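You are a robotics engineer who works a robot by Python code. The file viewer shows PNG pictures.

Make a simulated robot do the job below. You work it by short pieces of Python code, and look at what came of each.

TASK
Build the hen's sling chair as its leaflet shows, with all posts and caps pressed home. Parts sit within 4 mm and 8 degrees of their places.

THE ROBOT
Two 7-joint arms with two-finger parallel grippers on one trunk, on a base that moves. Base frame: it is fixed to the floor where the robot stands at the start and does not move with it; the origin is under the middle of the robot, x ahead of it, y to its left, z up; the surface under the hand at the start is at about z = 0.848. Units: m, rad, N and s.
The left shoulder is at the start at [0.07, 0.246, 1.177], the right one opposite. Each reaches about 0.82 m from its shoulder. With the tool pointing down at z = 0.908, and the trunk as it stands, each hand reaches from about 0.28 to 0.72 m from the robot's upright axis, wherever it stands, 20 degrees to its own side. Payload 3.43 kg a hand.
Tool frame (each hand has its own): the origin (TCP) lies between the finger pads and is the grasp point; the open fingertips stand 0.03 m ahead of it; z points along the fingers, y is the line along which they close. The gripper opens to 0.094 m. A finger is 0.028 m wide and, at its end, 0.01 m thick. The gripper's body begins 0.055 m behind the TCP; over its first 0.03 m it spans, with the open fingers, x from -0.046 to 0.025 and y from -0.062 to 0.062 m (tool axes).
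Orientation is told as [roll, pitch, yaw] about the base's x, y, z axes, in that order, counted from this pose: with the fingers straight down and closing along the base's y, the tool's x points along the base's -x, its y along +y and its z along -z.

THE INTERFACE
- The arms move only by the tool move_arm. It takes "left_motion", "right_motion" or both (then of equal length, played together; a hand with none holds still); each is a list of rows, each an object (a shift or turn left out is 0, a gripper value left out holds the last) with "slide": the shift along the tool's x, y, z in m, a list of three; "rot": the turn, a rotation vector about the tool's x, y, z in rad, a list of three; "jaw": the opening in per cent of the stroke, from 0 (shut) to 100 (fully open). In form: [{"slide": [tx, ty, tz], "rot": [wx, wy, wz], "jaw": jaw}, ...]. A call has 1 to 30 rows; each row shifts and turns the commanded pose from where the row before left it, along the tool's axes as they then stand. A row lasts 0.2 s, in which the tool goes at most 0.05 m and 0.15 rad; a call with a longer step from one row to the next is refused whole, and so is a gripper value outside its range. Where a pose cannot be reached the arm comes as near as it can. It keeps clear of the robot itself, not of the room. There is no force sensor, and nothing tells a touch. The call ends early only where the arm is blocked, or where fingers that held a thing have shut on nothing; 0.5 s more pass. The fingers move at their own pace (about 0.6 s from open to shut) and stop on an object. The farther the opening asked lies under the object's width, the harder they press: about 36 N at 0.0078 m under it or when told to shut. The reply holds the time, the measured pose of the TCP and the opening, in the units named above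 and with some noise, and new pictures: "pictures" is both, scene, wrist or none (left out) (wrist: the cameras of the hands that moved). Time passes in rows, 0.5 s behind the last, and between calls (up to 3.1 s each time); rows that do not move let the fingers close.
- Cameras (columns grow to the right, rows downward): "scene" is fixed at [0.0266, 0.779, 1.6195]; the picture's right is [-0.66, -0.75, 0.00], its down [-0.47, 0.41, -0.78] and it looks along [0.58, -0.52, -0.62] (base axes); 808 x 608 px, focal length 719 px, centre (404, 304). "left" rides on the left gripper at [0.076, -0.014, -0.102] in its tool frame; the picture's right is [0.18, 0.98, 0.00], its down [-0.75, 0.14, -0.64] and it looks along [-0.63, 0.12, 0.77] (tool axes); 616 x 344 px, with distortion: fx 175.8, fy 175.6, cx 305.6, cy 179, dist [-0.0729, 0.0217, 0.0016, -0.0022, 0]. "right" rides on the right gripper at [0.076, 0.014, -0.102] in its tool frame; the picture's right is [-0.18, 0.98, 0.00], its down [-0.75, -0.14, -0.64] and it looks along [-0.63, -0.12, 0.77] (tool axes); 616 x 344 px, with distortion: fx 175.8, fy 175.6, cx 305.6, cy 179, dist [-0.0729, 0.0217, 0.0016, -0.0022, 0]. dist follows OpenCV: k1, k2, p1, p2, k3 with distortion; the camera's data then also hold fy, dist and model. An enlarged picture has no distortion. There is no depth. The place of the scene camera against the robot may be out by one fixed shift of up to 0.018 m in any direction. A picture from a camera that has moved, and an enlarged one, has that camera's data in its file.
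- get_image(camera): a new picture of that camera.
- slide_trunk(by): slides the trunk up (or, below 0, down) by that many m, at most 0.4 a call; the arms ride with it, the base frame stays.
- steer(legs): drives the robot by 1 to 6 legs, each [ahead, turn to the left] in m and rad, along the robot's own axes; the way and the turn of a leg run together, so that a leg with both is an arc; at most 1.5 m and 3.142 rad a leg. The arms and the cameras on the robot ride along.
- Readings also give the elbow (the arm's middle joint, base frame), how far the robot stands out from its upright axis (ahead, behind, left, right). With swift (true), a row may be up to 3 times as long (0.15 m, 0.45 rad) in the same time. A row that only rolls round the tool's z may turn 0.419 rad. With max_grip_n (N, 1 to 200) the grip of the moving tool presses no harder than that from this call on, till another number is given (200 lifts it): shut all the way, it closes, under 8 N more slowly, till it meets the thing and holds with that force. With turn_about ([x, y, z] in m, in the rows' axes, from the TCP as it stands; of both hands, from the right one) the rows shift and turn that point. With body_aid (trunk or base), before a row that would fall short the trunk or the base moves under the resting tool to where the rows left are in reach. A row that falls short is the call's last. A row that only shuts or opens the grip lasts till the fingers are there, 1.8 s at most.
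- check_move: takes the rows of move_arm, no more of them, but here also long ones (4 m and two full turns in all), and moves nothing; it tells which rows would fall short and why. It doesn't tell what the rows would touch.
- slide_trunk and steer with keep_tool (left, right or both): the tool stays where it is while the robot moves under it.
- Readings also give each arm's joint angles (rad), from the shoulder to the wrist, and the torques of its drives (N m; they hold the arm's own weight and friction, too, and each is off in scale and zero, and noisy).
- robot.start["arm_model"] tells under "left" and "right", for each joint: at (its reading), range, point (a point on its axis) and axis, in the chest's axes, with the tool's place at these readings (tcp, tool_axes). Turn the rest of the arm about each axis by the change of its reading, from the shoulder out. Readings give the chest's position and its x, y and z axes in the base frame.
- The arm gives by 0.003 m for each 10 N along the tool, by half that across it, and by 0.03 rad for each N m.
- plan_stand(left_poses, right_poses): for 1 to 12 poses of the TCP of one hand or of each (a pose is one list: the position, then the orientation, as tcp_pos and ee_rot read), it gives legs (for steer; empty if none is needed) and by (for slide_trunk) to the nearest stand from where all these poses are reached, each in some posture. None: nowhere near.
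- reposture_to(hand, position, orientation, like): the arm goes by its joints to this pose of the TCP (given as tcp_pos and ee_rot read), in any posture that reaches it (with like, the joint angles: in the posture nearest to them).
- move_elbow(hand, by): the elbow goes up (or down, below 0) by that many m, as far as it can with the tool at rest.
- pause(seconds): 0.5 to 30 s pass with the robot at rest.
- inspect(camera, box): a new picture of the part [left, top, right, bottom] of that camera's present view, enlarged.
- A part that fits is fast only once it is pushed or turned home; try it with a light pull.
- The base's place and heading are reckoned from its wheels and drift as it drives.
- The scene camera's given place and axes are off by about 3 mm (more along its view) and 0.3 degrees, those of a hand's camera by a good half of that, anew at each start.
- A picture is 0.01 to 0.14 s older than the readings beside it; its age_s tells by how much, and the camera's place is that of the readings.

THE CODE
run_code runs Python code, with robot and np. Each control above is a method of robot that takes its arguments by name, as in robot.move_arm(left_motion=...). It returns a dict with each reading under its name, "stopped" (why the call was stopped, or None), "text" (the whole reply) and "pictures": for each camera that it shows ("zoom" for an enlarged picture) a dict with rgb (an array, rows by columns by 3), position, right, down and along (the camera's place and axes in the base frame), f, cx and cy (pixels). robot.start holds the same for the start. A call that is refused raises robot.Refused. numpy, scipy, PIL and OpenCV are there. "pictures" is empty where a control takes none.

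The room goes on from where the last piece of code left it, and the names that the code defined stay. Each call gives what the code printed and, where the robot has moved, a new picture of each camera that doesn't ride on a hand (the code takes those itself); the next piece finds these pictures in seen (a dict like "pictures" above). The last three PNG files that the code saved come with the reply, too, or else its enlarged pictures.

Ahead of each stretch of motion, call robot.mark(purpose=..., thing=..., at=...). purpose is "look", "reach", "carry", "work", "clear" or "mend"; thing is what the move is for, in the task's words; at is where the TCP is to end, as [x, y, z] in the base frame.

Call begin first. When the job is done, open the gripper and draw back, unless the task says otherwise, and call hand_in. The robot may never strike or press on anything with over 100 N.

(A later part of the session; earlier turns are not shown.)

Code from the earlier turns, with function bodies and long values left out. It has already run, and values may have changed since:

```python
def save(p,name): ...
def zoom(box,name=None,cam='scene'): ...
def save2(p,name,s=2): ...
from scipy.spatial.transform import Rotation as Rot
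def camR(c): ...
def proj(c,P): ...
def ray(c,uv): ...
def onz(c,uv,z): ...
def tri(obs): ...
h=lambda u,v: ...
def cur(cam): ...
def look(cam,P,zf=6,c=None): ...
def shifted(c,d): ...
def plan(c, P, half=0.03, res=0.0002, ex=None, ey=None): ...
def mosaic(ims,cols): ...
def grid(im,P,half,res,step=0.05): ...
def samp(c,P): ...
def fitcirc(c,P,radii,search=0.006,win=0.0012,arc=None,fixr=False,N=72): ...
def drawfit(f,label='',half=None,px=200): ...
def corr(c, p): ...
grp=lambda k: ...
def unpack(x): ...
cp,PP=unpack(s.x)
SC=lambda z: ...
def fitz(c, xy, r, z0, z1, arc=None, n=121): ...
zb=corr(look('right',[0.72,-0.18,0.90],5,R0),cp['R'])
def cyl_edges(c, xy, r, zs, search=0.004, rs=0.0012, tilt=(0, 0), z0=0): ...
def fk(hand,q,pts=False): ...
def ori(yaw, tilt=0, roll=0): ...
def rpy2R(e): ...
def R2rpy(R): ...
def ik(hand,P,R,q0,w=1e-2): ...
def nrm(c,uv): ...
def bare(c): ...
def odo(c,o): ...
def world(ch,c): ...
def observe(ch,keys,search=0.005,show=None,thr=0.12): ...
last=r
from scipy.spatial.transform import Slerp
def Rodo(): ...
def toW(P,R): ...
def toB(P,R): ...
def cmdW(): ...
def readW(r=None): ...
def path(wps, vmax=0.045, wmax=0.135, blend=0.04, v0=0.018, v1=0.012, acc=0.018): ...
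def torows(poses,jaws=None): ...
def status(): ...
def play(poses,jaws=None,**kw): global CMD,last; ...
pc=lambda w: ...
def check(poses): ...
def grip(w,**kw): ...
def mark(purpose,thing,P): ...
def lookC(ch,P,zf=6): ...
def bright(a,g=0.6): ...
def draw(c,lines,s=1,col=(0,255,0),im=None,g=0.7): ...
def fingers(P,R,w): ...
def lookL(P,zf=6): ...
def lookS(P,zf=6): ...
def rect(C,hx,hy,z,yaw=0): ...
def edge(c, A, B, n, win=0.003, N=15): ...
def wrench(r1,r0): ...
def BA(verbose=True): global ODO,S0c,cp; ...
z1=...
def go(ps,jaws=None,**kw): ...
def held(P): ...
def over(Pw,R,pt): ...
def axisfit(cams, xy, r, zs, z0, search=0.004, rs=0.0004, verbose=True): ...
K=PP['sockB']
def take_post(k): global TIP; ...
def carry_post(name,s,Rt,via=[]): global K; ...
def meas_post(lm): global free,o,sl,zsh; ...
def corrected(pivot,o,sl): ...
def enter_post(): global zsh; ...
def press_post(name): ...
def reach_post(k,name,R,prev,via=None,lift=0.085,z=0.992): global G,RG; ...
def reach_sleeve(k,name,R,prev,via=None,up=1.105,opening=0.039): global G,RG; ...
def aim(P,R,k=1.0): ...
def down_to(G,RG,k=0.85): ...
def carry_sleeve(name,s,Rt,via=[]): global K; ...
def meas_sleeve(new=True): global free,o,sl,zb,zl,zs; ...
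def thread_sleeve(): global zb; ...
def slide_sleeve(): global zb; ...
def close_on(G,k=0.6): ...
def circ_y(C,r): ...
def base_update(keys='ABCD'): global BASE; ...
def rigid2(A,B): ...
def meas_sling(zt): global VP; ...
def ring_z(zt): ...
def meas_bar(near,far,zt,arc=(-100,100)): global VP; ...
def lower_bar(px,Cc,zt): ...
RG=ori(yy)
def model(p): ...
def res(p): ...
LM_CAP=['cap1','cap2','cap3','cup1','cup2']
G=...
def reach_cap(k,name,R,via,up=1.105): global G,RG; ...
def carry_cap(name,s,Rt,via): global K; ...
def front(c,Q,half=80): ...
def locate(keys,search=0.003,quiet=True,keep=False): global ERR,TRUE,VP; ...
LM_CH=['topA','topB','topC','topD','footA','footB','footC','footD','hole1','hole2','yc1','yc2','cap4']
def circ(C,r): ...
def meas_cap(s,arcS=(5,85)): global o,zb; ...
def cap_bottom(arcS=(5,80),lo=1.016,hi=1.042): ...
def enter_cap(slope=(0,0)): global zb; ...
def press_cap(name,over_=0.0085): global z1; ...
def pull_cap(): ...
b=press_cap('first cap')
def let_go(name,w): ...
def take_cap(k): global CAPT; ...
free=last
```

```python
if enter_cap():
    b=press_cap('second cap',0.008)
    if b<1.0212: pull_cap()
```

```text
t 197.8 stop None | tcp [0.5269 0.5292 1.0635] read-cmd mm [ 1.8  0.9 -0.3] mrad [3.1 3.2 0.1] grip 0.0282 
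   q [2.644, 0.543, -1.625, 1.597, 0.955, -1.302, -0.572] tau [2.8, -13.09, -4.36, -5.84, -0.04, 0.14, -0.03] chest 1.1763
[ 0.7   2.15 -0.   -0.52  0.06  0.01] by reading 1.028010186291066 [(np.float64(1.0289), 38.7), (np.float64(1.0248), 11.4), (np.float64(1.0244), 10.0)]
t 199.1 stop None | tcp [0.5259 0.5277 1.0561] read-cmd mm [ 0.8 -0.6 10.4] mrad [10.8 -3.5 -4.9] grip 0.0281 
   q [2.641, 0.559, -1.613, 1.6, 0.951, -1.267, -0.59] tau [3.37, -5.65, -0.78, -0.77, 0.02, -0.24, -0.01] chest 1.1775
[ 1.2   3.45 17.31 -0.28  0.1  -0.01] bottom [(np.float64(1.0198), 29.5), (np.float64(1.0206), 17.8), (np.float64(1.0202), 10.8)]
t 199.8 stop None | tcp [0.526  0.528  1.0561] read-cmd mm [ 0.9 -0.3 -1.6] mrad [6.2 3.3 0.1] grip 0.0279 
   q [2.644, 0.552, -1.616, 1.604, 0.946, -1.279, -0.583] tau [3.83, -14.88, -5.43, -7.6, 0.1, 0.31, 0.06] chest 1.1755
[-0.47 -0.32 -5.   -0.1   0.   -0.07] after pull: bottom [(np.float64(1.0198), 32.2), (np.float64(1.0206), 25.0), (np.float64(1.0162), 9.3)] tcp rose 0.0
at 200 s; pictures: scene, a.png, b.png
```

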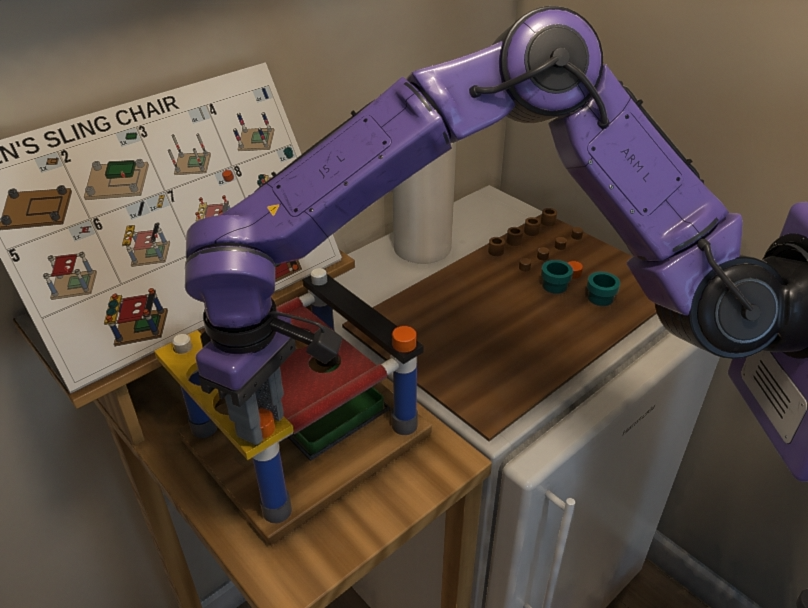

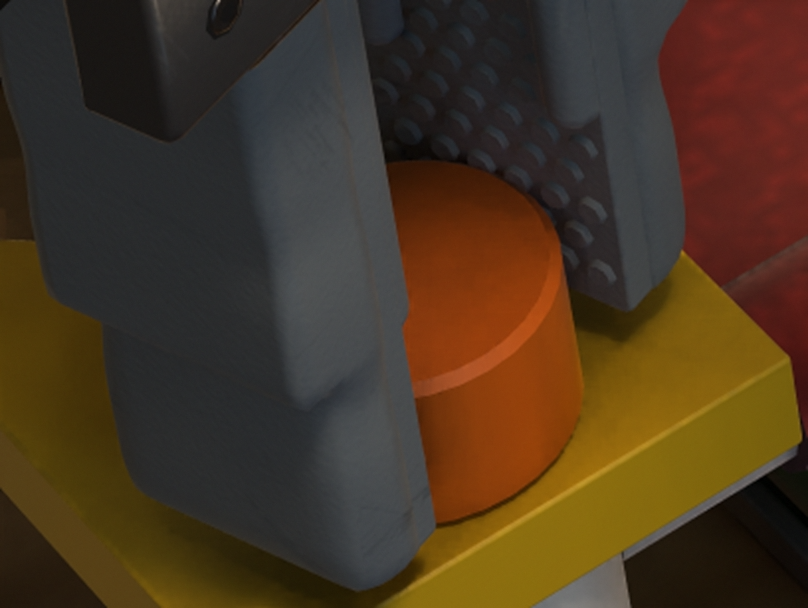

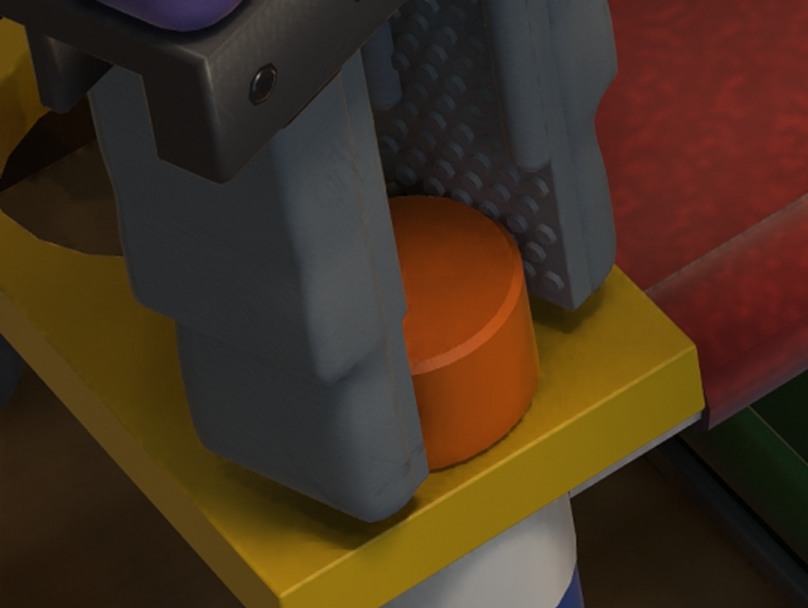

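```python
let_go('second cap',0.044); LM_CH.remove('topA')
reach_cap('cap3','third cap',ori(80),[([0.585,0.21,1.105],ori(48),0.06),([0.595,-0.02,1.0],ori(72),0.08)],up=1.11)
save2(cur('left'),'a.png')
base_update()
print(cap_bottom((-70,70),hi=1.03)[:2],fitz(lookS(K,9),K,0.015,1.03,1.045)[:2])
```

```text
t 200.6 stop None | tcp [0.5257 0.5295 1.0602] read-cmd mm [0.6 1.2 2.5] mrad [6.2 3.3 0.1] grip 0.0439 
   q [2.646, 0.552, -1.618, 1.599, 0.946, -1.286, -0.576] tau [3.53, -12.13, -4.31, -6.33, 0.0, 0.01, 0.0] chest 1.176
t 205.5 stop None | tcp [ 0.599  -0.1536  0.9147] read-cmd mm [ 2.3 -0.2 -0.8] mrad [ 7.1  5.8 -1.1] grip 0.0439 
   q [2.265, -0.206, -0.086, 1.562, 0.52, -0.852, 2.128] tau [15.97, 2.32, -1.63, -5.93, 0.01, 0.13, -0.03] chest 1.1766
located by ['cap3', 'cup1'] res 0.3 true [ 0.5994 -0.1535  0.9151] true-cmd mm [ 2.7 -0.1 -0.4] mrad [ 7.2  5.8 -1.3]
off [ 0.9  3.1 -0.4]
  A [0.09 0.08] 0.029 72 
  B [0.01 0.1 ] 0.028 70 
  C [ 0.03 -0.09] 0.041 70 
  D [0.02 0.03] 0.029 65 
base [ 0.6   0.46 -7.16] res 0.9
[(np.float64(1.0199), 50.4), (np.float64(1.0215), 38.5)] [(np.float64(1.0386), 32.0), (np.float64(1.0409), 8.5)]
at 206 s; pictures: scene, a.png, b.png
```

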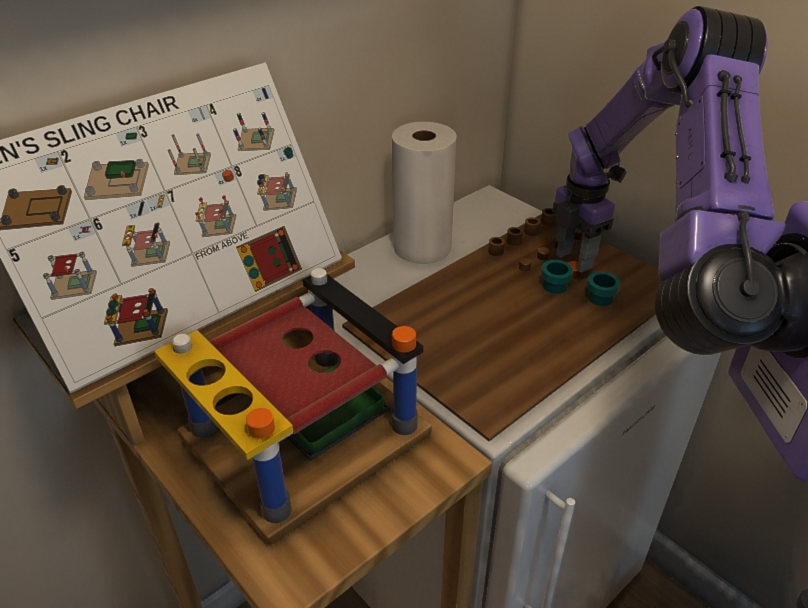

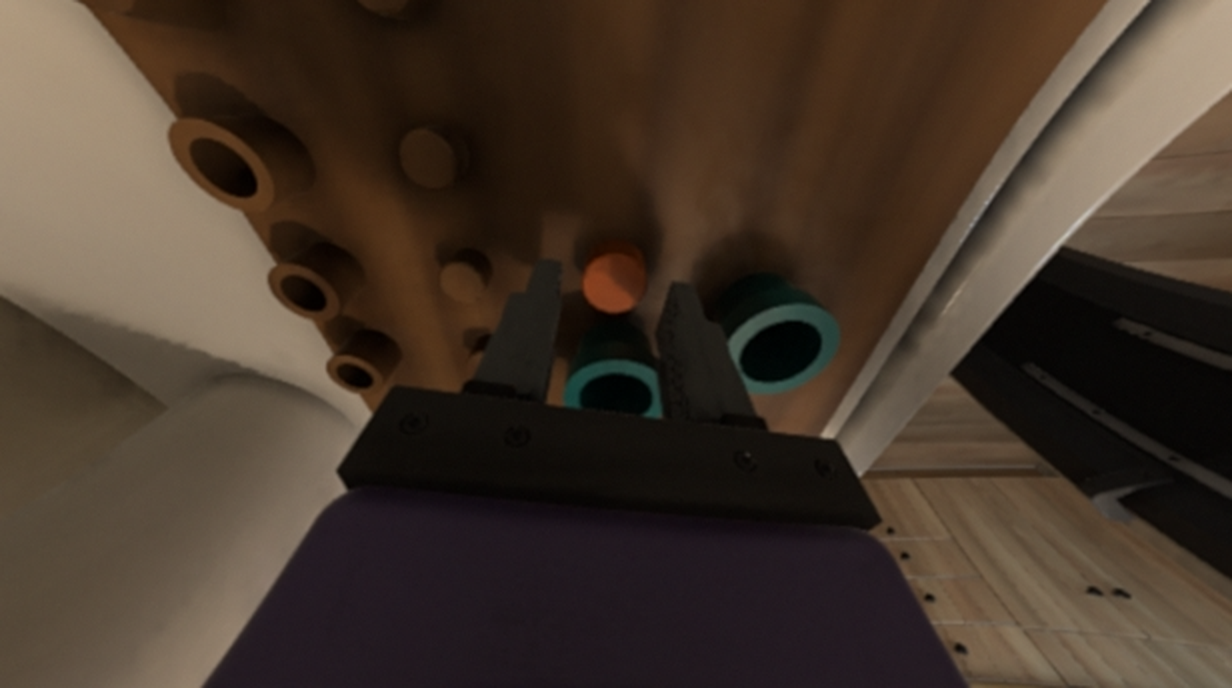

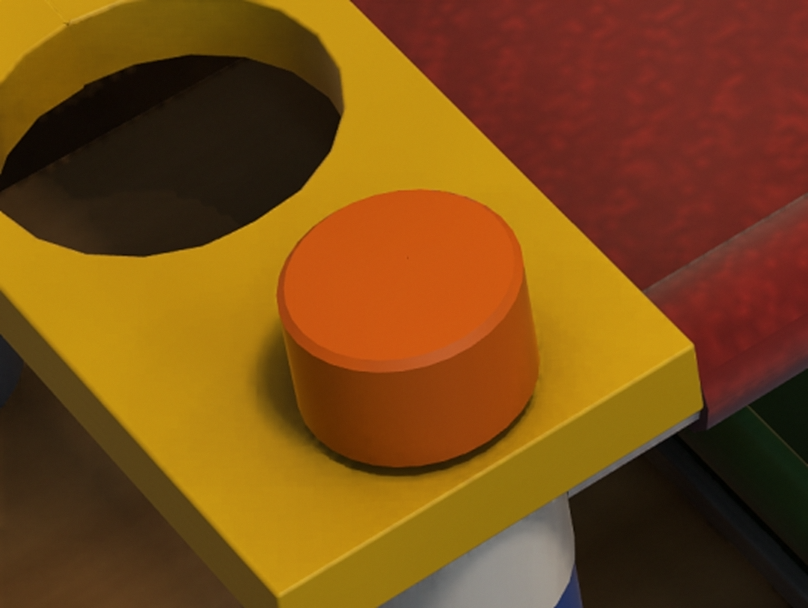

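```python
AXc=take_cap('cap3')
carry_cap('third cap','C',ori(12),[([0.665,0.15,1.10],ori(35),0.08)])
free=last
meas_cap('C')
```

```text
t 207.0 stop None | tcp [ 0.5948 -0.1545  0.891 ] read-cmd mm [ 0.2 -0.7 -0.4] mrad [ 3.8  0.6 -1.9] grip 0.0281 
   q [2.211, -0.209, -0.086, 1.553, 0.515, -0.789, 2.103] tau [16.6, 1.82, -1.17, -5.08, 0.05, 0.18, 0.03] chest 1.1766
located by [] res None true [ 0.5948 -0.1545  0.891 ] true-cmd mm [ 0.2 -0.7 -0.4] mrad [ 3.8  0.6 -1.9]
cap [-1.44  0.41  0.  ] 0.036 72
in tool [-0.001   0.0003  0.016 ] axis [ 0.    -0.003 -1.   ]
t 210.9 stop None | tcp [0.7048 0.3176 1.0727] read-cmd mm [ 2.1  0.9 -1.2] mrad [1.  0.2 1.7] grip 0.0281 
   q [2.73, 0.464, -0.878, 1.459, 0.403, -1.264, 0.204] tau [8.8, -10.7, 0.09, -6.96, -0.08, 0.11, -0.05] chest 1.1765
  topD [-0.46  0.  ] [8.74] 0.032 63 
  footA [ 1.31 -0.84] [18.] 0.139 41 REJ
  footC [-0.19  0.09] [18.] 0.06 46 
  footD [ 1.75 -1.83] [18.] 0.159 30 REJ
  hole1 [-0.25 -0.3 ] [20.84] 0.08 66 
  hole2 [-0.53 -0.09] [20.85] 0.073 69 
  yc1 [ 0.43 -1.3 ] [22.93] 0.071 71 
  yc2 [ 0.2  -0.91] [22.96] 0.069 72 
  cap4 [-0.27  0.28] [14.79] 0.047 72 
located by ['topD', 'footC', 'hole1', 'hole2', 'yc1', 'yc2', 'cap4'] res 4.2 true [0.7058 0.3174 1.0732] true-cmd mm [ 3.1  0.7 -0.7] mrad [1.4 5.1 5.5]
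bottom by hand [2.92 0.8  4.76] axis [ 0.0057 -0.0043  1.    ]
   [2.14 0.52 4.76] 0.034 70
   [ 2.84 -1.17  4.76] 0.027 70
bottom by both [1.16 0.08 6.36] [0.15 0.15]
at 211 s; pictures: scene, a.png, b.png
```

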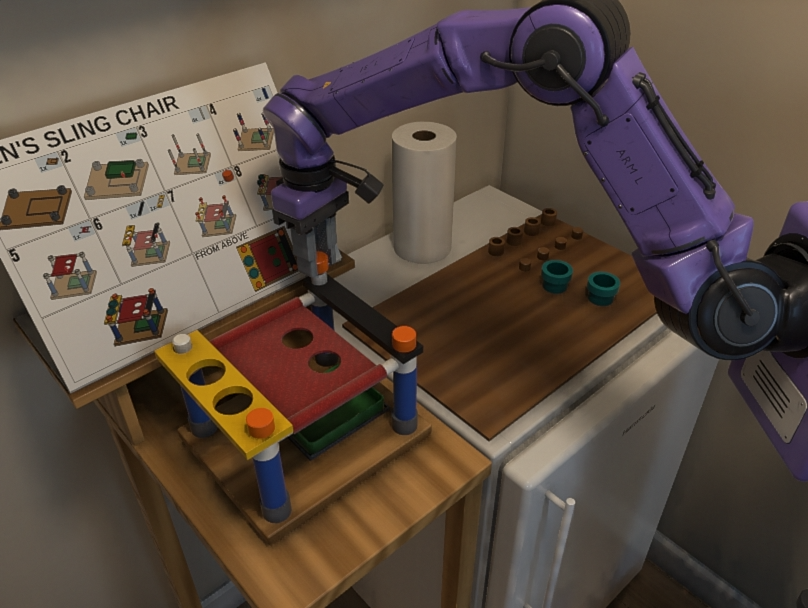

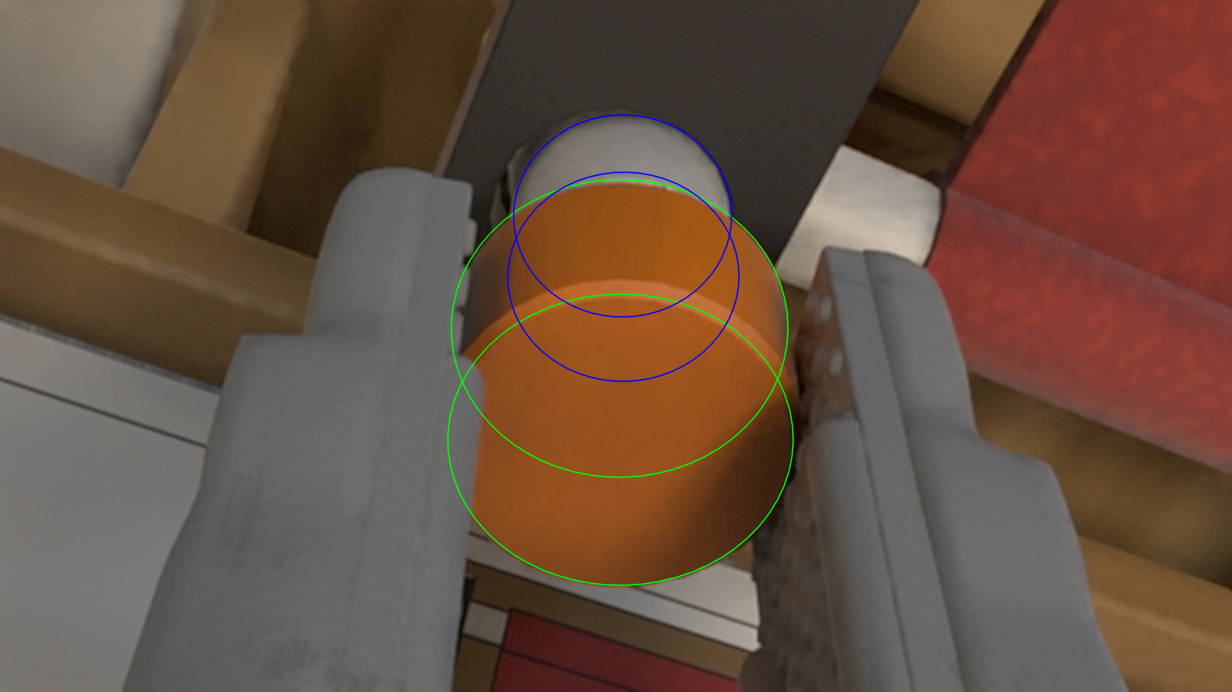

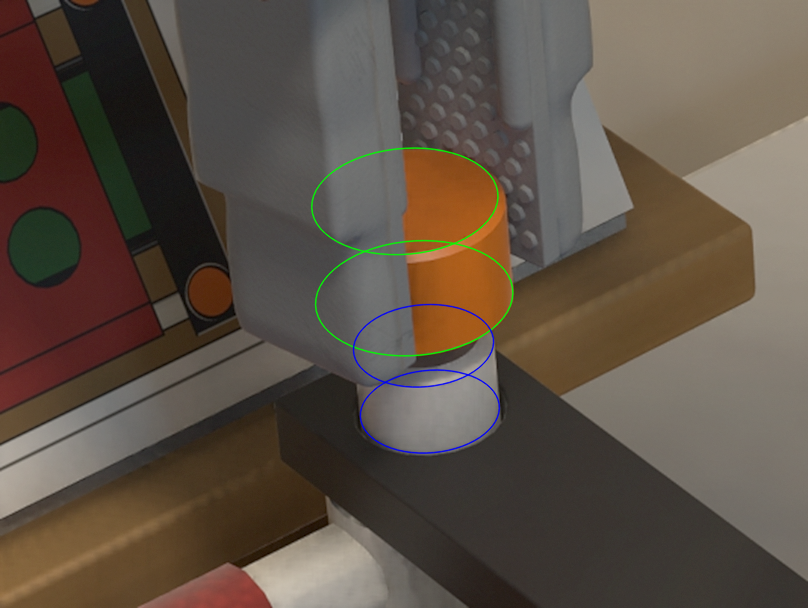

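```python
def pull_cap(up=0.0009):
    P,R=cmdW(); play([(np.r_[P[:2],z],R) for z in (z1-0.003,z1+up)])
    t=cap_bottom(hi=1.032); print(wrench(last,free),'after pull: bottom',t[:3],'tcp rose',round((readW()[0][2]-z1)*1e3,1))
    print('chamfer',fitz(lookS(K,9),K,0.015,1.033,1.043,arc=(5,70))[:2])
if enter_cap():
    b=press_cap('third cap',0.008)
    if b<1.0212: pull_cap()
```

```text
t 212.1 stop None | tcp [0.7028 0.317  1.06  ] read-cmd mm [ 1.   0.4 -1. ] mrad [ 0.4 -2.   1.7] grip 0.0281 
   q [2.719, 0.475, -0.876, 1.478, 0.391, -1.222, 0.187] tau [8.46, -10.36, -0.61, -6.48, -0.19, -0.19, -0.02] chest 1.1765
[ 1.64 -1.1  -0.15  0.17 -0.05 -0.03] by reading 1.0280635368692561 [(np.float64(1.0268), 44.0), (np.float64(1.0232), 6.9), (np.float64(1.023), 5.5)]
t 213.5 stop None | tcp [0.7045 0.3162 1.0542] read-cmd mm [ 2.7 -0.4  9.9] mrad [ 7.2 -9.7  0.8] grip 0.0281 
   q [2.704, 0.483, -0.867, 1.482, 0.382, -1.189, 0.175] tau [2.97, -4.31, 0.61, 0.28, -0.03, -0.84, 0.11] chest 1.1761
[ 5.32  2.87 16.92 -0.19 -0.14 -0.17] bottom [(np.float64(1.0205), 46.0), (np.float64(1.0226), 2.0), (np.float64(1.0222), 1.7)]
t 214.2 stop None | tcp [0.7046 0.3163 1.0542] read-cmd mm [ 2.8 -0.3 -0.9] mrad [ 3.4 -6.4  0.7] grip 0.0281 
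   q [2.712, 0.478, -0.871, 1.487, 0.384, -1.197, 0.176] tau [9.33, -11.14, -0.8, -5.96, -0.13, -0.49, 0.09] chest 1.1757
[ 6.45  0.32 -2.71  0.07  0.44 -0.14] after pull: bottom [(np.float64(1.0206), 49.4), (np.float64(1.0219), 2.2), (np.float64(1.0225), 2.1)] tcp rose 0.0
chamfer [(np.float64(1.0377), 28.6), (np.float64(1.0396), 25.0)]
at 214 s; pictures: scene, a.png, b.png
```

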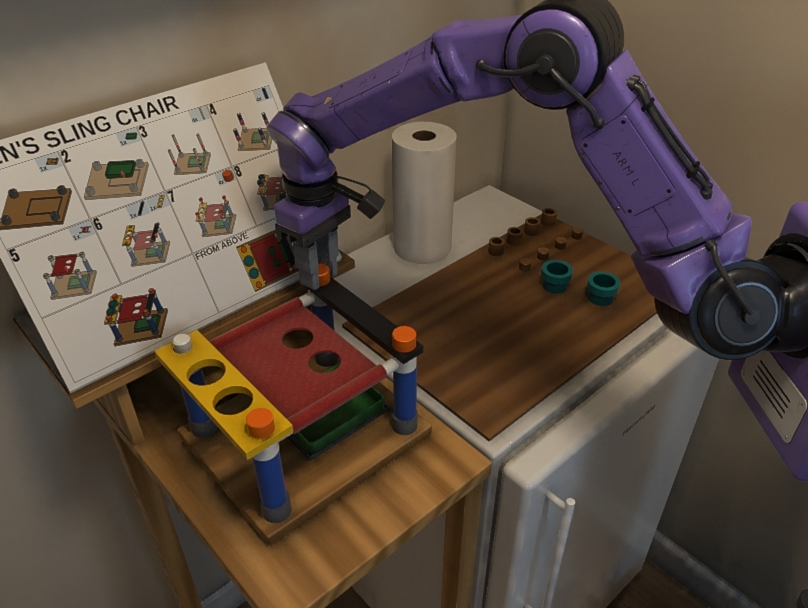

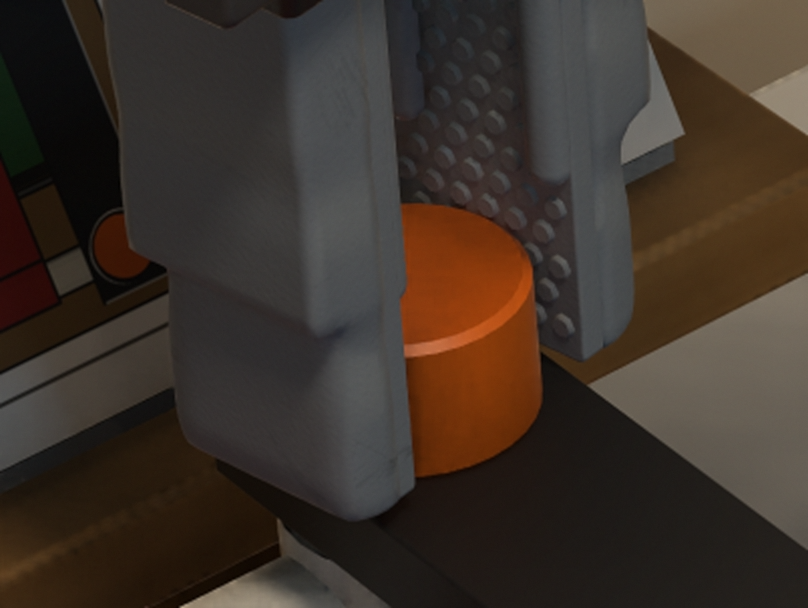

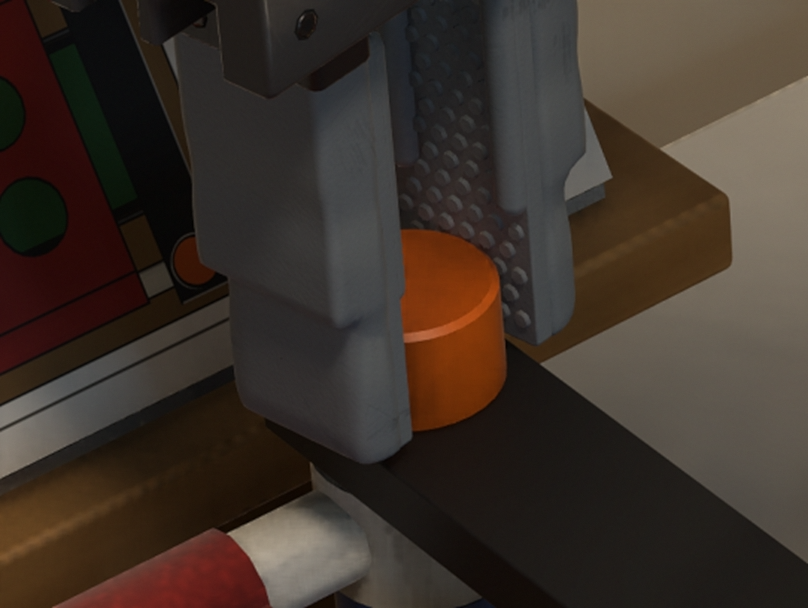

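```python
def boxpts(x,y,z,n=7): return np.stack(np.meshgrid(np.linspace(*x,n),np.linspace(*y,2*n),np.linspace(*z,n)),-1).reshape(-1,3)
def handpts(w):
    sp=np.random.default_rng(0).normal(size=(400,3)); sp=sp/np.linalg.norm(sp,axis=1)[:,None]*0.07+[0,0,-0.19]
    return np.r_[boxpts((-.015,.015),(w/2,w/2+.015),(-.055,.03)),boxpts((-.015,.015),(-w/2-.015,-w/2),(-.055,.03)),boxpts((-.046,.025),(-.062,.062),(-.115,-.055),12),boxpts((-.045,.045),(-.045,.045),(-.15,-.11)),boxpts((.06,.11),(-.04,.012),(-.14,-.085)),sp]
def dbox(Q,lo,hi): return np.linalg.norm(np.maximum(0,np.maximum(np.array(lo)-Q,Q-np.array(hi))),axis=1).min()
def clearance(ps,w):
    Hh=handpts(w); out={}
    pp=[cmdW()]+ps; dense=[]
    for a,b in zip(pp[:-1],pp[1:]):
        s_=Slerp([0,1],Rot.from_matrix([a[1],b[1]])); dense+=[(a[0]+(b[0]-a[0])*t,s_(t).as_matrix()) for t in(.33,.67,1)]
    for i,(P,R) in enumerate(dense):
        Q=P+Hh@R.T
        Ql=(Q-[0.755,0.239,0.994])@Rot.from_euler('y',28,degrees=True).as_matrix()
        d=dict(ledge=dbox(Q,[.745,.222,.973],[1,.66,.988]),leaf=dbox(Ql,[0,0,0],[.01,.41,.31]),prop=dbox(Q,[.755,.26,.85],[1,.29,.98]),chair=dbox(Q,[.50,.298,.85],[.725,.56,1.039]),roll=np.hypot(np.maximum(0,np.linalg.norm(Q[:,:2]-[.843,-.013],axis=1)-.056),np.maximum(0,Q[:,2]-1.09)).min(),board=Q[:,2].min()-.857)
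        for k,v in d.items(): out.setdefault(k,[]).append(v)
    for k,v in out.items(): print(k,(np.array(v).reshape(-1,3).min(1)*1e3).round(0))
RG=ori(55,30); dirh=np.array([np.cos(np.radians(55)),np.sin(np.radians(55)),0])
G=np.r_[PP['cap4'][:2],0.8935]-0.010*dirh; ax=RG[:,2]
P,Rc=cmdW()
plan4=lambda:path([(np.r_[cmdW()[0][:2],1.11],cmdW()[1],0.025),([0.665,0.17,1.10],ori(38,16),0.05),(G-0.12*ax,RG,0.04),(G-0.032*ax,RG)])
ps=plan4(); clearance(ps+[(G,RG)],0.044); check(ps+[(G,RG)])
```

```text
ledge [47. 67. 89. 93. 94. 98. 92. 72. 58. 49. 49. 34. 27. 14.]
leaf [44. 55. 67. 70. 77. 91. 98. 88. 77. 73. 67. 52. 46. 41.]
prop [ 59.  78. 100. 105. 112. 122. 121. 105.  92.  79.  64.  53.  48.  32.]
chair [ 0. 13. 35. 37. 42. 59. 76. 87. 94. 88. 76. 67. 63. 49.]
roll [236. 238. 225. 201. 179. 160. 137. 117. 104.  97.  90.  88.  88.  88.]
board [173. 195. 217. 216. 213. 206. 185. 154. 121.  87.  59.  40.  31.   3.]
every row is in reach
at 214 s; pictures: scene
```

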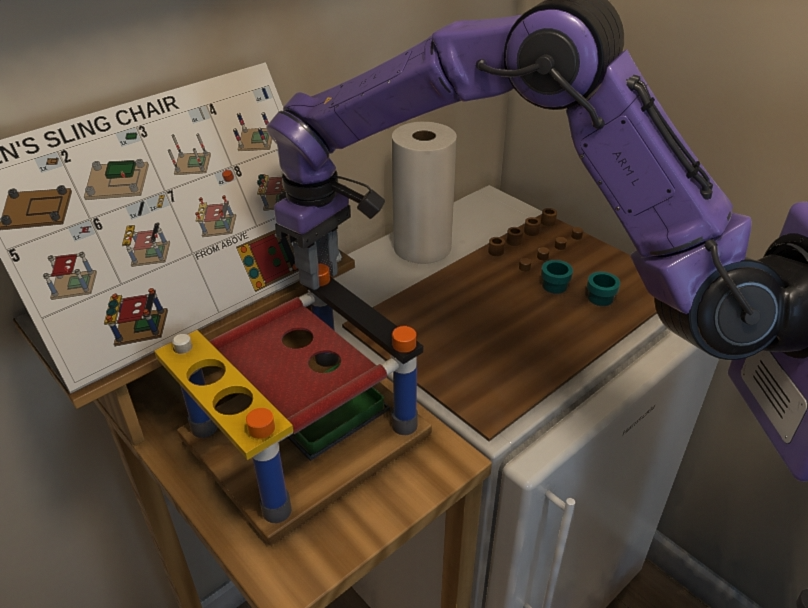

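```python
def let_go(name,w,ease=0.0015):
    P,R=cmdW(); mark('clear',name,np.r_[P[:2],1.10]); Q=P-[0,0,ease]
    play([(Q,R),(Q,R)],{1:pc(w)})
let_go('third cap',0.044); LM_CH.remove('topC')
print(cap_bottom(hi=1.03)[:2])
mark('reach','fourth cap',G)
go(plan4())
locate(['cap4','footC','footB'],quiet=False)
print('off',(TRUE[1].T@(G-0.032*ax-TRUE[0])*1e3).round(1))
save2(cur('left'),'a.png')
base_update()
def caps_report(keys):
    for k in keys:
        Q=PP['top'+k]; z=lookS(Q,9); e=cyl_edges(z,Q,0.015,[1.027,1.032],0.002,0.0004)
        print(k,'bottom',fitz(z,Q,0.015,1.016,1.03,n=141)[:2],'chamfer',fitz(z,Q,0.015,1.033,1.043,n=101)[:1],'side',[round(float(q['off']*1e3),2) for q in e])
caps_report('ABC')
```

```text
t 215.1 stop None | tcp [0.7026 0.3168 1.0551] read-cmd mm [0.8 0.2 1.5] mrad [ 9.8  2.1 -2.3] grip 0.0437 
   q [2.705, 0.476, -0.869, 1.485, 0.384, -1.203, 0.182] tau [8.95, -11.09, 0.06, -7.13, 0.02, -0.03, 0.02] chest 1.1761
[(np.float64(1.0205), 46.6), (np.float64(1.0229), 2.1)]
t 218.1 stop None | tcp [0.7228 0.1895 0.9211] read-cmd mm [-0.9 -0.3 -0.1] mrad [ 0.   1.1 -1.3] grip 0.0437 
   q [2.094, -0.093, -0.742, 1.744, 0.581, -0.438, 0.967] tau [14.54, -2.03, -5.56, -3.81, -0.16, 0.39, -0.03] chest 1.1761
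  cap4 [ 0.26 -0.1 ] [14.83] 0.042 60 
  footC [0.03 0.23] [18.] 0.111 49 REJ
  footB [ 0.16 -0.05] [18.] 0.049 72 
located by ['cap4', 'footB'] res 0.1 true [0.7226 0.1896 0.9211] true-cmd mm [-1.1 -0.1 -0.1] mrad [ 0.   1.1 -1.2]
off [-0.7 -0.8  0.2]
  A [0.   0.01] 0.028 72 
  B [-0.08  0.03] 0.027 71 
  C [-0.09 -0.17] 0.04 71 
  D [-0.07 -0.05] 0.047 64 
base [ 0.54  0.42 -7.6 ] res 0.9
A bottom [(np.float64(1.0199), 51.3), (np.float64(1.0214), 40.3)] chamfer [(np.float64(1.0386), 33.3)] side [-0.15, -0.17]
B bottom [(np.float64(1.0206), 54.8), (np.float64(1.0166), 4.6)] chamfer [(np.float64(1.0376), 37.2)] side [0.03, 0.03]
C bottom [(np.float64(1.0206), 53.0), (np.float64(1.0237), 1.8)] chamfer [(np.float64(1.0377), 35.6)] side [0.03, -0.05]
at 218 s; pictures: scene, b.png, a.png
```

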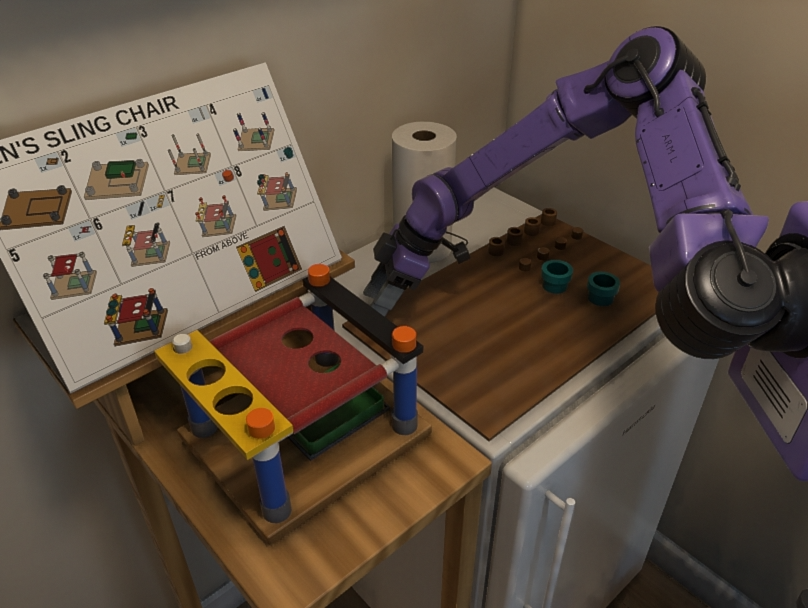

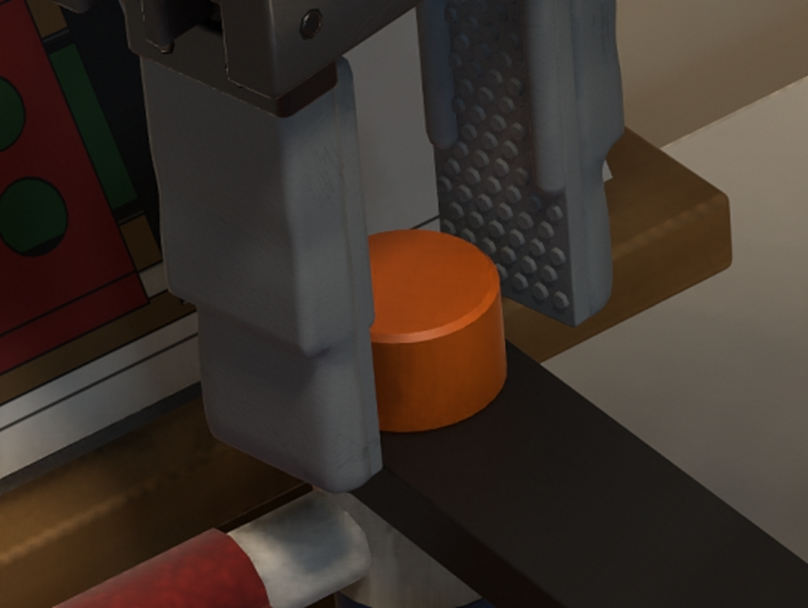

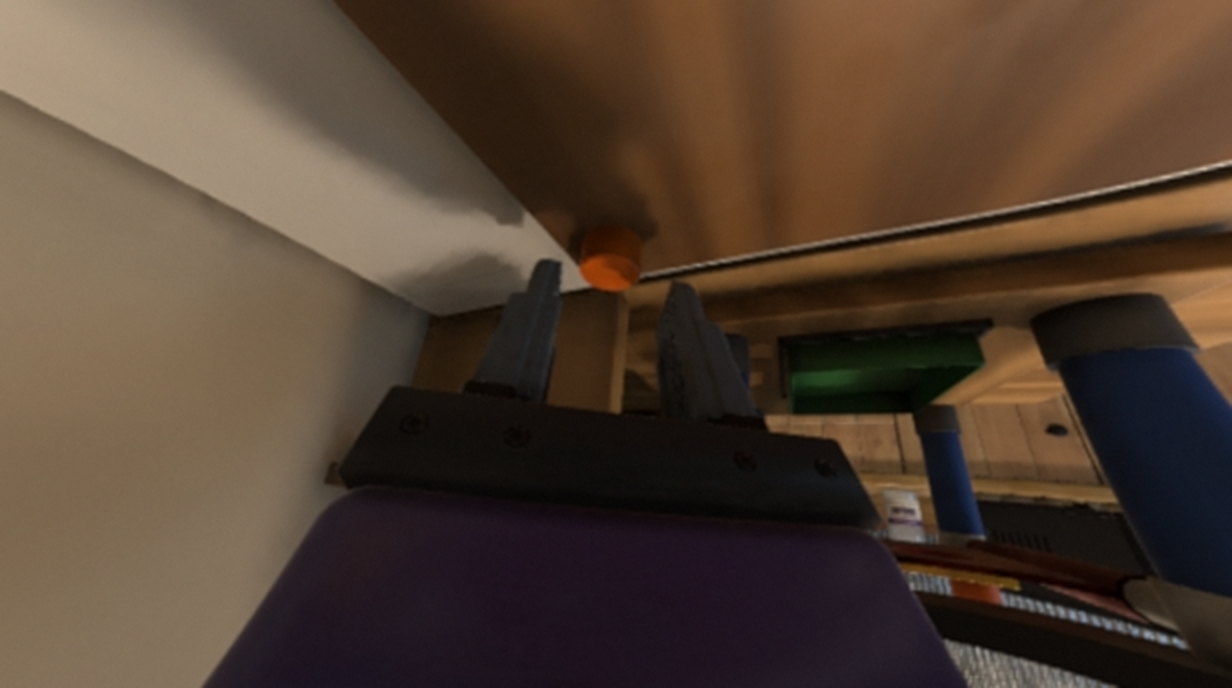

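```python
Pt,Rt=aim(G,RG,0.5); P,R=cmdW()
ps=[(P+(Pt-P)*t,Rt) for t in (0.3,0.65,0.9,1)]
play(ps+[ps[-1]],{4:0})
assert 0.026<last['left_grip_width']<0.032
LM_CH.remove('cap4'); locate(['footB'])
Q=np.r_[PP['cap4'][:2],0.857]; z=lookL(Q+[0,0,.01],5); f=fitcirc(z,Q,[0.015],0.003,0.0007,arc=front(z,Q,50),fixr=True); print('cap',((f['P']-Q)*1e3).round(2),round(f['med'],3),f['n'])
CAPT=held(f['P']+[0,0,0.018]); AXc=TRUE[1].T@[0,0,1.]; print('in tool',CAPT,AXc)
save(draw(z,[circ(f['P'],.015),circ(f['P']+[0,0,.018],.014)],2),'c.png')
K=PP['topD']; Rt=ori(27,30); P,R=cmdW(); Ht=over(K+[0,0,0.024],Rt,CAPT)-[0,0,0.0005]
ps=path([(P-0.12*ax,R,0.04),([0.665,0.17,1.115],ori(45,30),0.06),(Ht+[-0.004,-0.003,0.036],Rt,0.03),(Ht,Rt)],v0=0.014)
clearance(ps,0.03)
mark('carry','fourth cap',Ht-[0,0,0.02])
go(ps); free=last
for k in ('yc1','yc2'): LM_CH.remove(k)
meas_cap('D')
```

```text
t 219.7 stop None | tcp [0.7337 0.203  0.8947] read-cmd mm [0.3 0.1 1.1] mrad [-0.5  0.9 -2.4] grip 0.0285 
   q [2.019, -0.021, -0.731, 1.67, 0.576, -0.398, 0.951] tau [15.36, -1.57, -5.76, -3.11, -0.09, 0.39, -0.05] chest 1.1761
located by [] res None true [0.7337 0.203  0.8947] true-cmd mm [0.3 0.1 1.1] mrad [-0.5  0.9 -2.4]
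cap [1.07 1.96 0.  ] 0.031 72
in tool [-0.0002  0.0009  0.0229] [-0.4995 -0.     -0.8663]
ledge [ 13.  22.  45.  45.  57.  80. 104. 107. 106. 104. 103. 102. 101.  96.  76.  66.]
leaf [41. 42. 60. 71. 75. 89. 93. 86. 83. 80. 77. 74. 72. 67. 56. 49.]
prop [ 33.  43.  59.  78.  93. 113. 130. 122. 117. 117. 124. 144. 174. 205. 222. 216.]
chair [51. 59. 72. 87. 96. 90. 73. 47. 42. 42. 42. 41. 41. 37. 17.  5.]
roll [ 88.  88.  89.  97. 106. 122. 151. 184. 216. 250. 287. 325. 365. 403. 426. 429.]
board [  7.  23.  51.  88. 130. 172. 207. 223. 224. 224. 224. 223. 223. 219. 199. 187.]
t 223.5 stop None | tcp [0.6959 0.5217 1.079 ] read-cmd mm [0.3 0.5 1.4] mrad [ 5.9 -2.   3.4] grip 0.0285 
   q [2.822, 0.579, -1.314, 1.487, 0.698, -0.644, -0.431] tau [4.73, -14.08, -1.09, -7.2, 0.19, 0.42, -0.01] chest 1.1771
  footD [1.71 1.11] [18.] 0.159 48 REJ
located by [] res None true [0.6959 0.5217 1.079 ] true-cmd mm [0.3 0.5 1.4] mrad [ 5.9 -2.   3.4]
bottom by hand [0.35 0.73 6.96] axis [-0.0025 -0.0061  1.    ]
   [0.51 0.43 6.96] 0.067 71
   [-0.98 -0.46  6.96] 0.038 69
bottom by both [-1.   -0.37  7.59] [0.46 0.46]
at 224 s; pictures: scene, c.png, a.png, b.png
```

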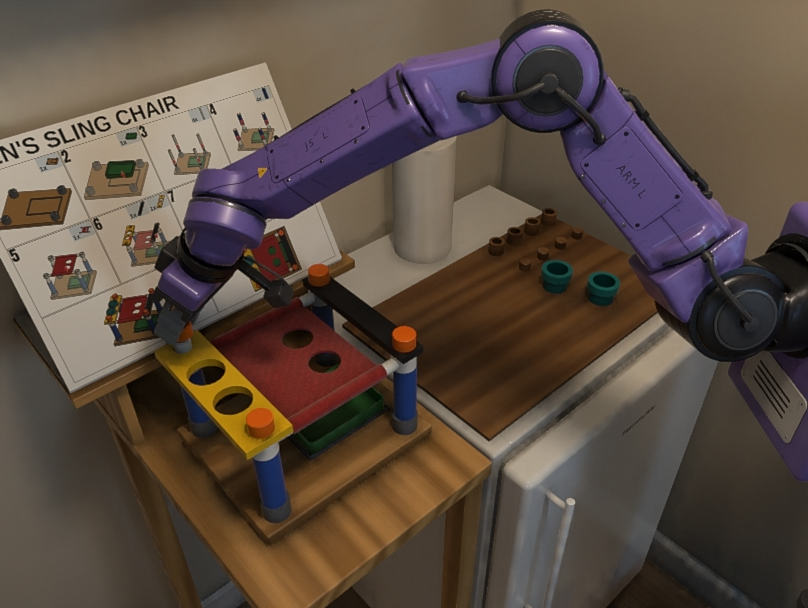

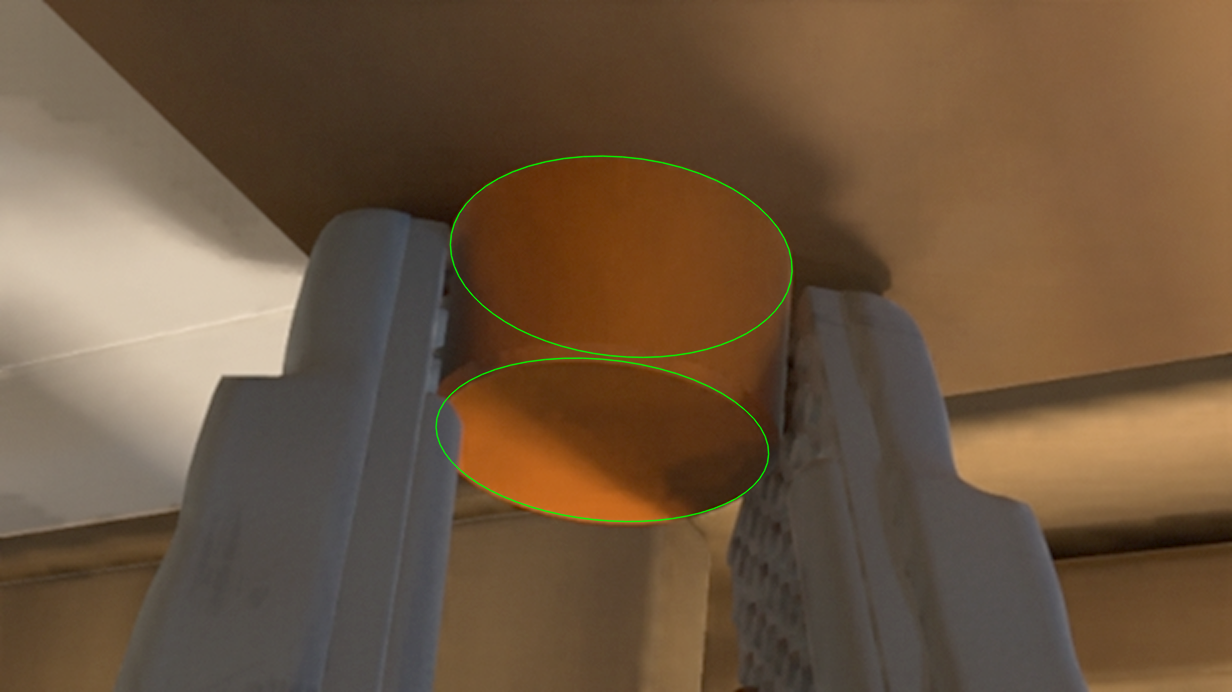

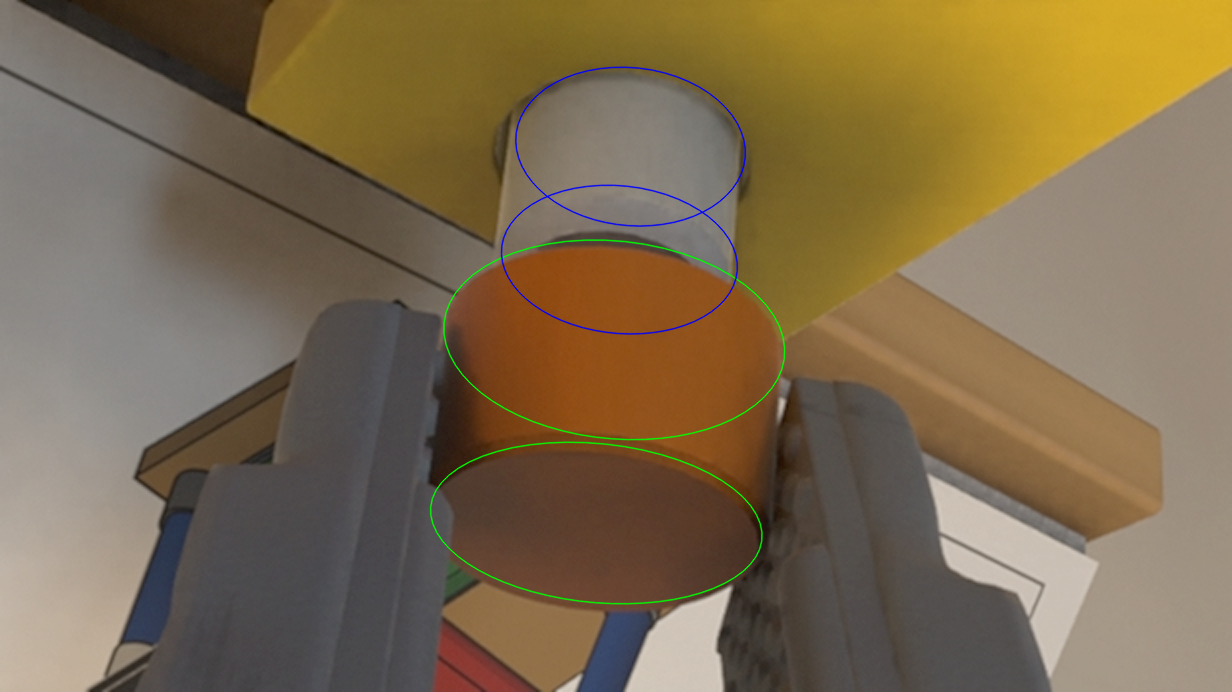

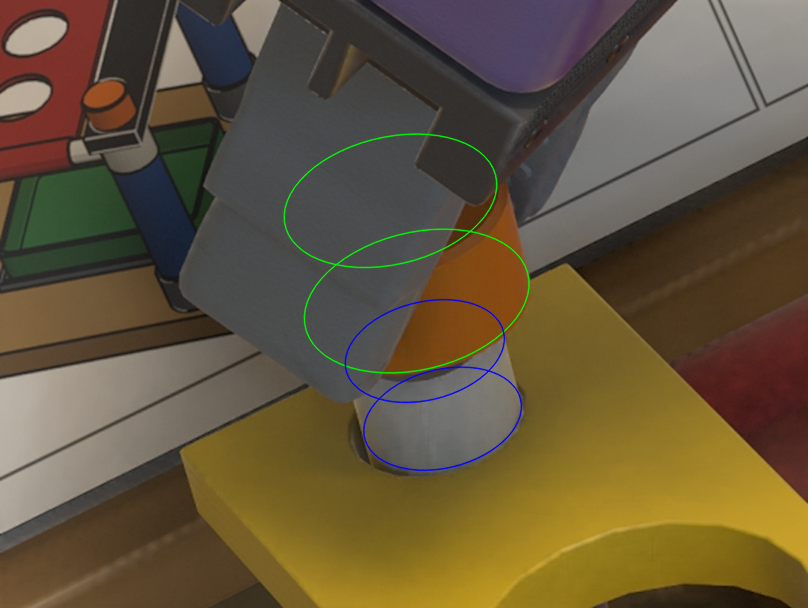

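```python
Q=K+[0,0,0.007]; zl=lookL(Q,5); zs=lookS(Q,9); a=np.mean(front(zs,Q))
ft=fitcirc(zl,K,[0.0087],0.002,0.0006,arc=front(zl,K,40),fixr=True); print('post top',(ft['P']-K)*1e3,ft['med'],ft['n'])
e=cyl_edges(zl,K,0.0107,[1.024,1.028],0.002,0.0004); n=e[0]['n']; off=np.mean([q['off'] for q in e]); print(n,off,(ft['P']-K)@n)
d=ft['P']-K; d=d-n*(d@n)+n*off; zl=shifted(zl,-d)
fl=fitcirc(zl,Q,[0.015],0.002,0.0007,arc=front(zl,Q,70),fixr=True); fs=fitcirc(zs,Q,[0.015],0.002,0.0007,arc=(a+5,a+85),fixr=True)
B,e=tri([(zl,fl['uv']),(zs,fs['uv'])]); print((fl['P']-K)*1e3,(fs['P']-K)*1e3,'both',((B-K)*1e3).round(2),e*1e3)
o=(B-K)[:2]; zb=B[2]
if e.max()<0.0004 and np.linalg.norm(o)<0.002 and enter_cap((-0.001,-0.003)):
    b=press_cap('fourth cap',0.008)
    if b<1.0212: pull_cap(0.0006)
```

```text
post top [1.504  0.3043 0.    ] 0.03473909390023112 72
[-0.5561  0.8311  0.    ] -0.0005750000000000876 -0.0005834975277475908
[-1.0775  0.0633  7.    ] [-0.9833 -0.5149  7.    ] both [-1.6  -0.31  7.47] [0.0406 0.0406]
t 224.8 stop None | tcp [0.6981 0.5216 1.0646] read-cmd mm [ 1.1 -0.   1. ] mrad [3.2 4.3 4.4] grip 0.0285 
   q [2.733, 0.592, -1.321, 1.478, 0.855, -0.665, -0.517] tau [4.8, -13.68, -1.85, -7.32, 0.31, 0.34, -0.05] chest 1.1775
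[ 1.09 -2.58 -0.36  0.58  0.3   0.41] by reading 1.0274732989865492 [(np.float64(1.0287), 47.3), (np.float64(1.024), 3.0), (np.float64(1.0226), 2.7)]
t 225.9 stop None | tcp [0.6977 0.5225 1.0565] read-cmd mm [0.6 0.9 9.5] mrad [ 10.2 -11.2   5. ] grip 0.0285 
   q [2.74, 0.609, -1.309, 1.487, 0.853, -0.616, -0.55] tau [3.05, -5.53, 0.59, -0.01, -0.46, -1.52, -0.09] chest 1.1772
[ 3.77  2.52 14.89  0.31  0.07  0.28] bottom [(np.float64(1.0206), 13.1), (np.float64(1.0193), 3.9), (np.float64(1.0196), 3.8)]
t 226.8 stop None | tcp [0.698  0.5228 1.0566] read-cmd mm [ 0.9  1.2 -0.5] mrad [ 4.  -1.   5.4] grip 0.0285 
   q [2.737, 0.602, -1.312, 1.485, 0.848, -0.639, -0.532] tau [4.98, -14.04, -1.52, -7.45, 0.24, 0.14, 0.03] chest 1.1758
[ 0.18 -1.78 -1.39  0.66 -0.21  0.24] after pull: bottom [(np.float64(1.0207), 11.0), (np.float64(1.0194), 3.0), (np.float64(1.0185), 1.8)] tcp rose 0.1
chamfer [(np.float64(1.0398), 13.2), (np.float64(1.0377), 9.3)]
at 227 s; pictures: scene, a.png, b.png
```

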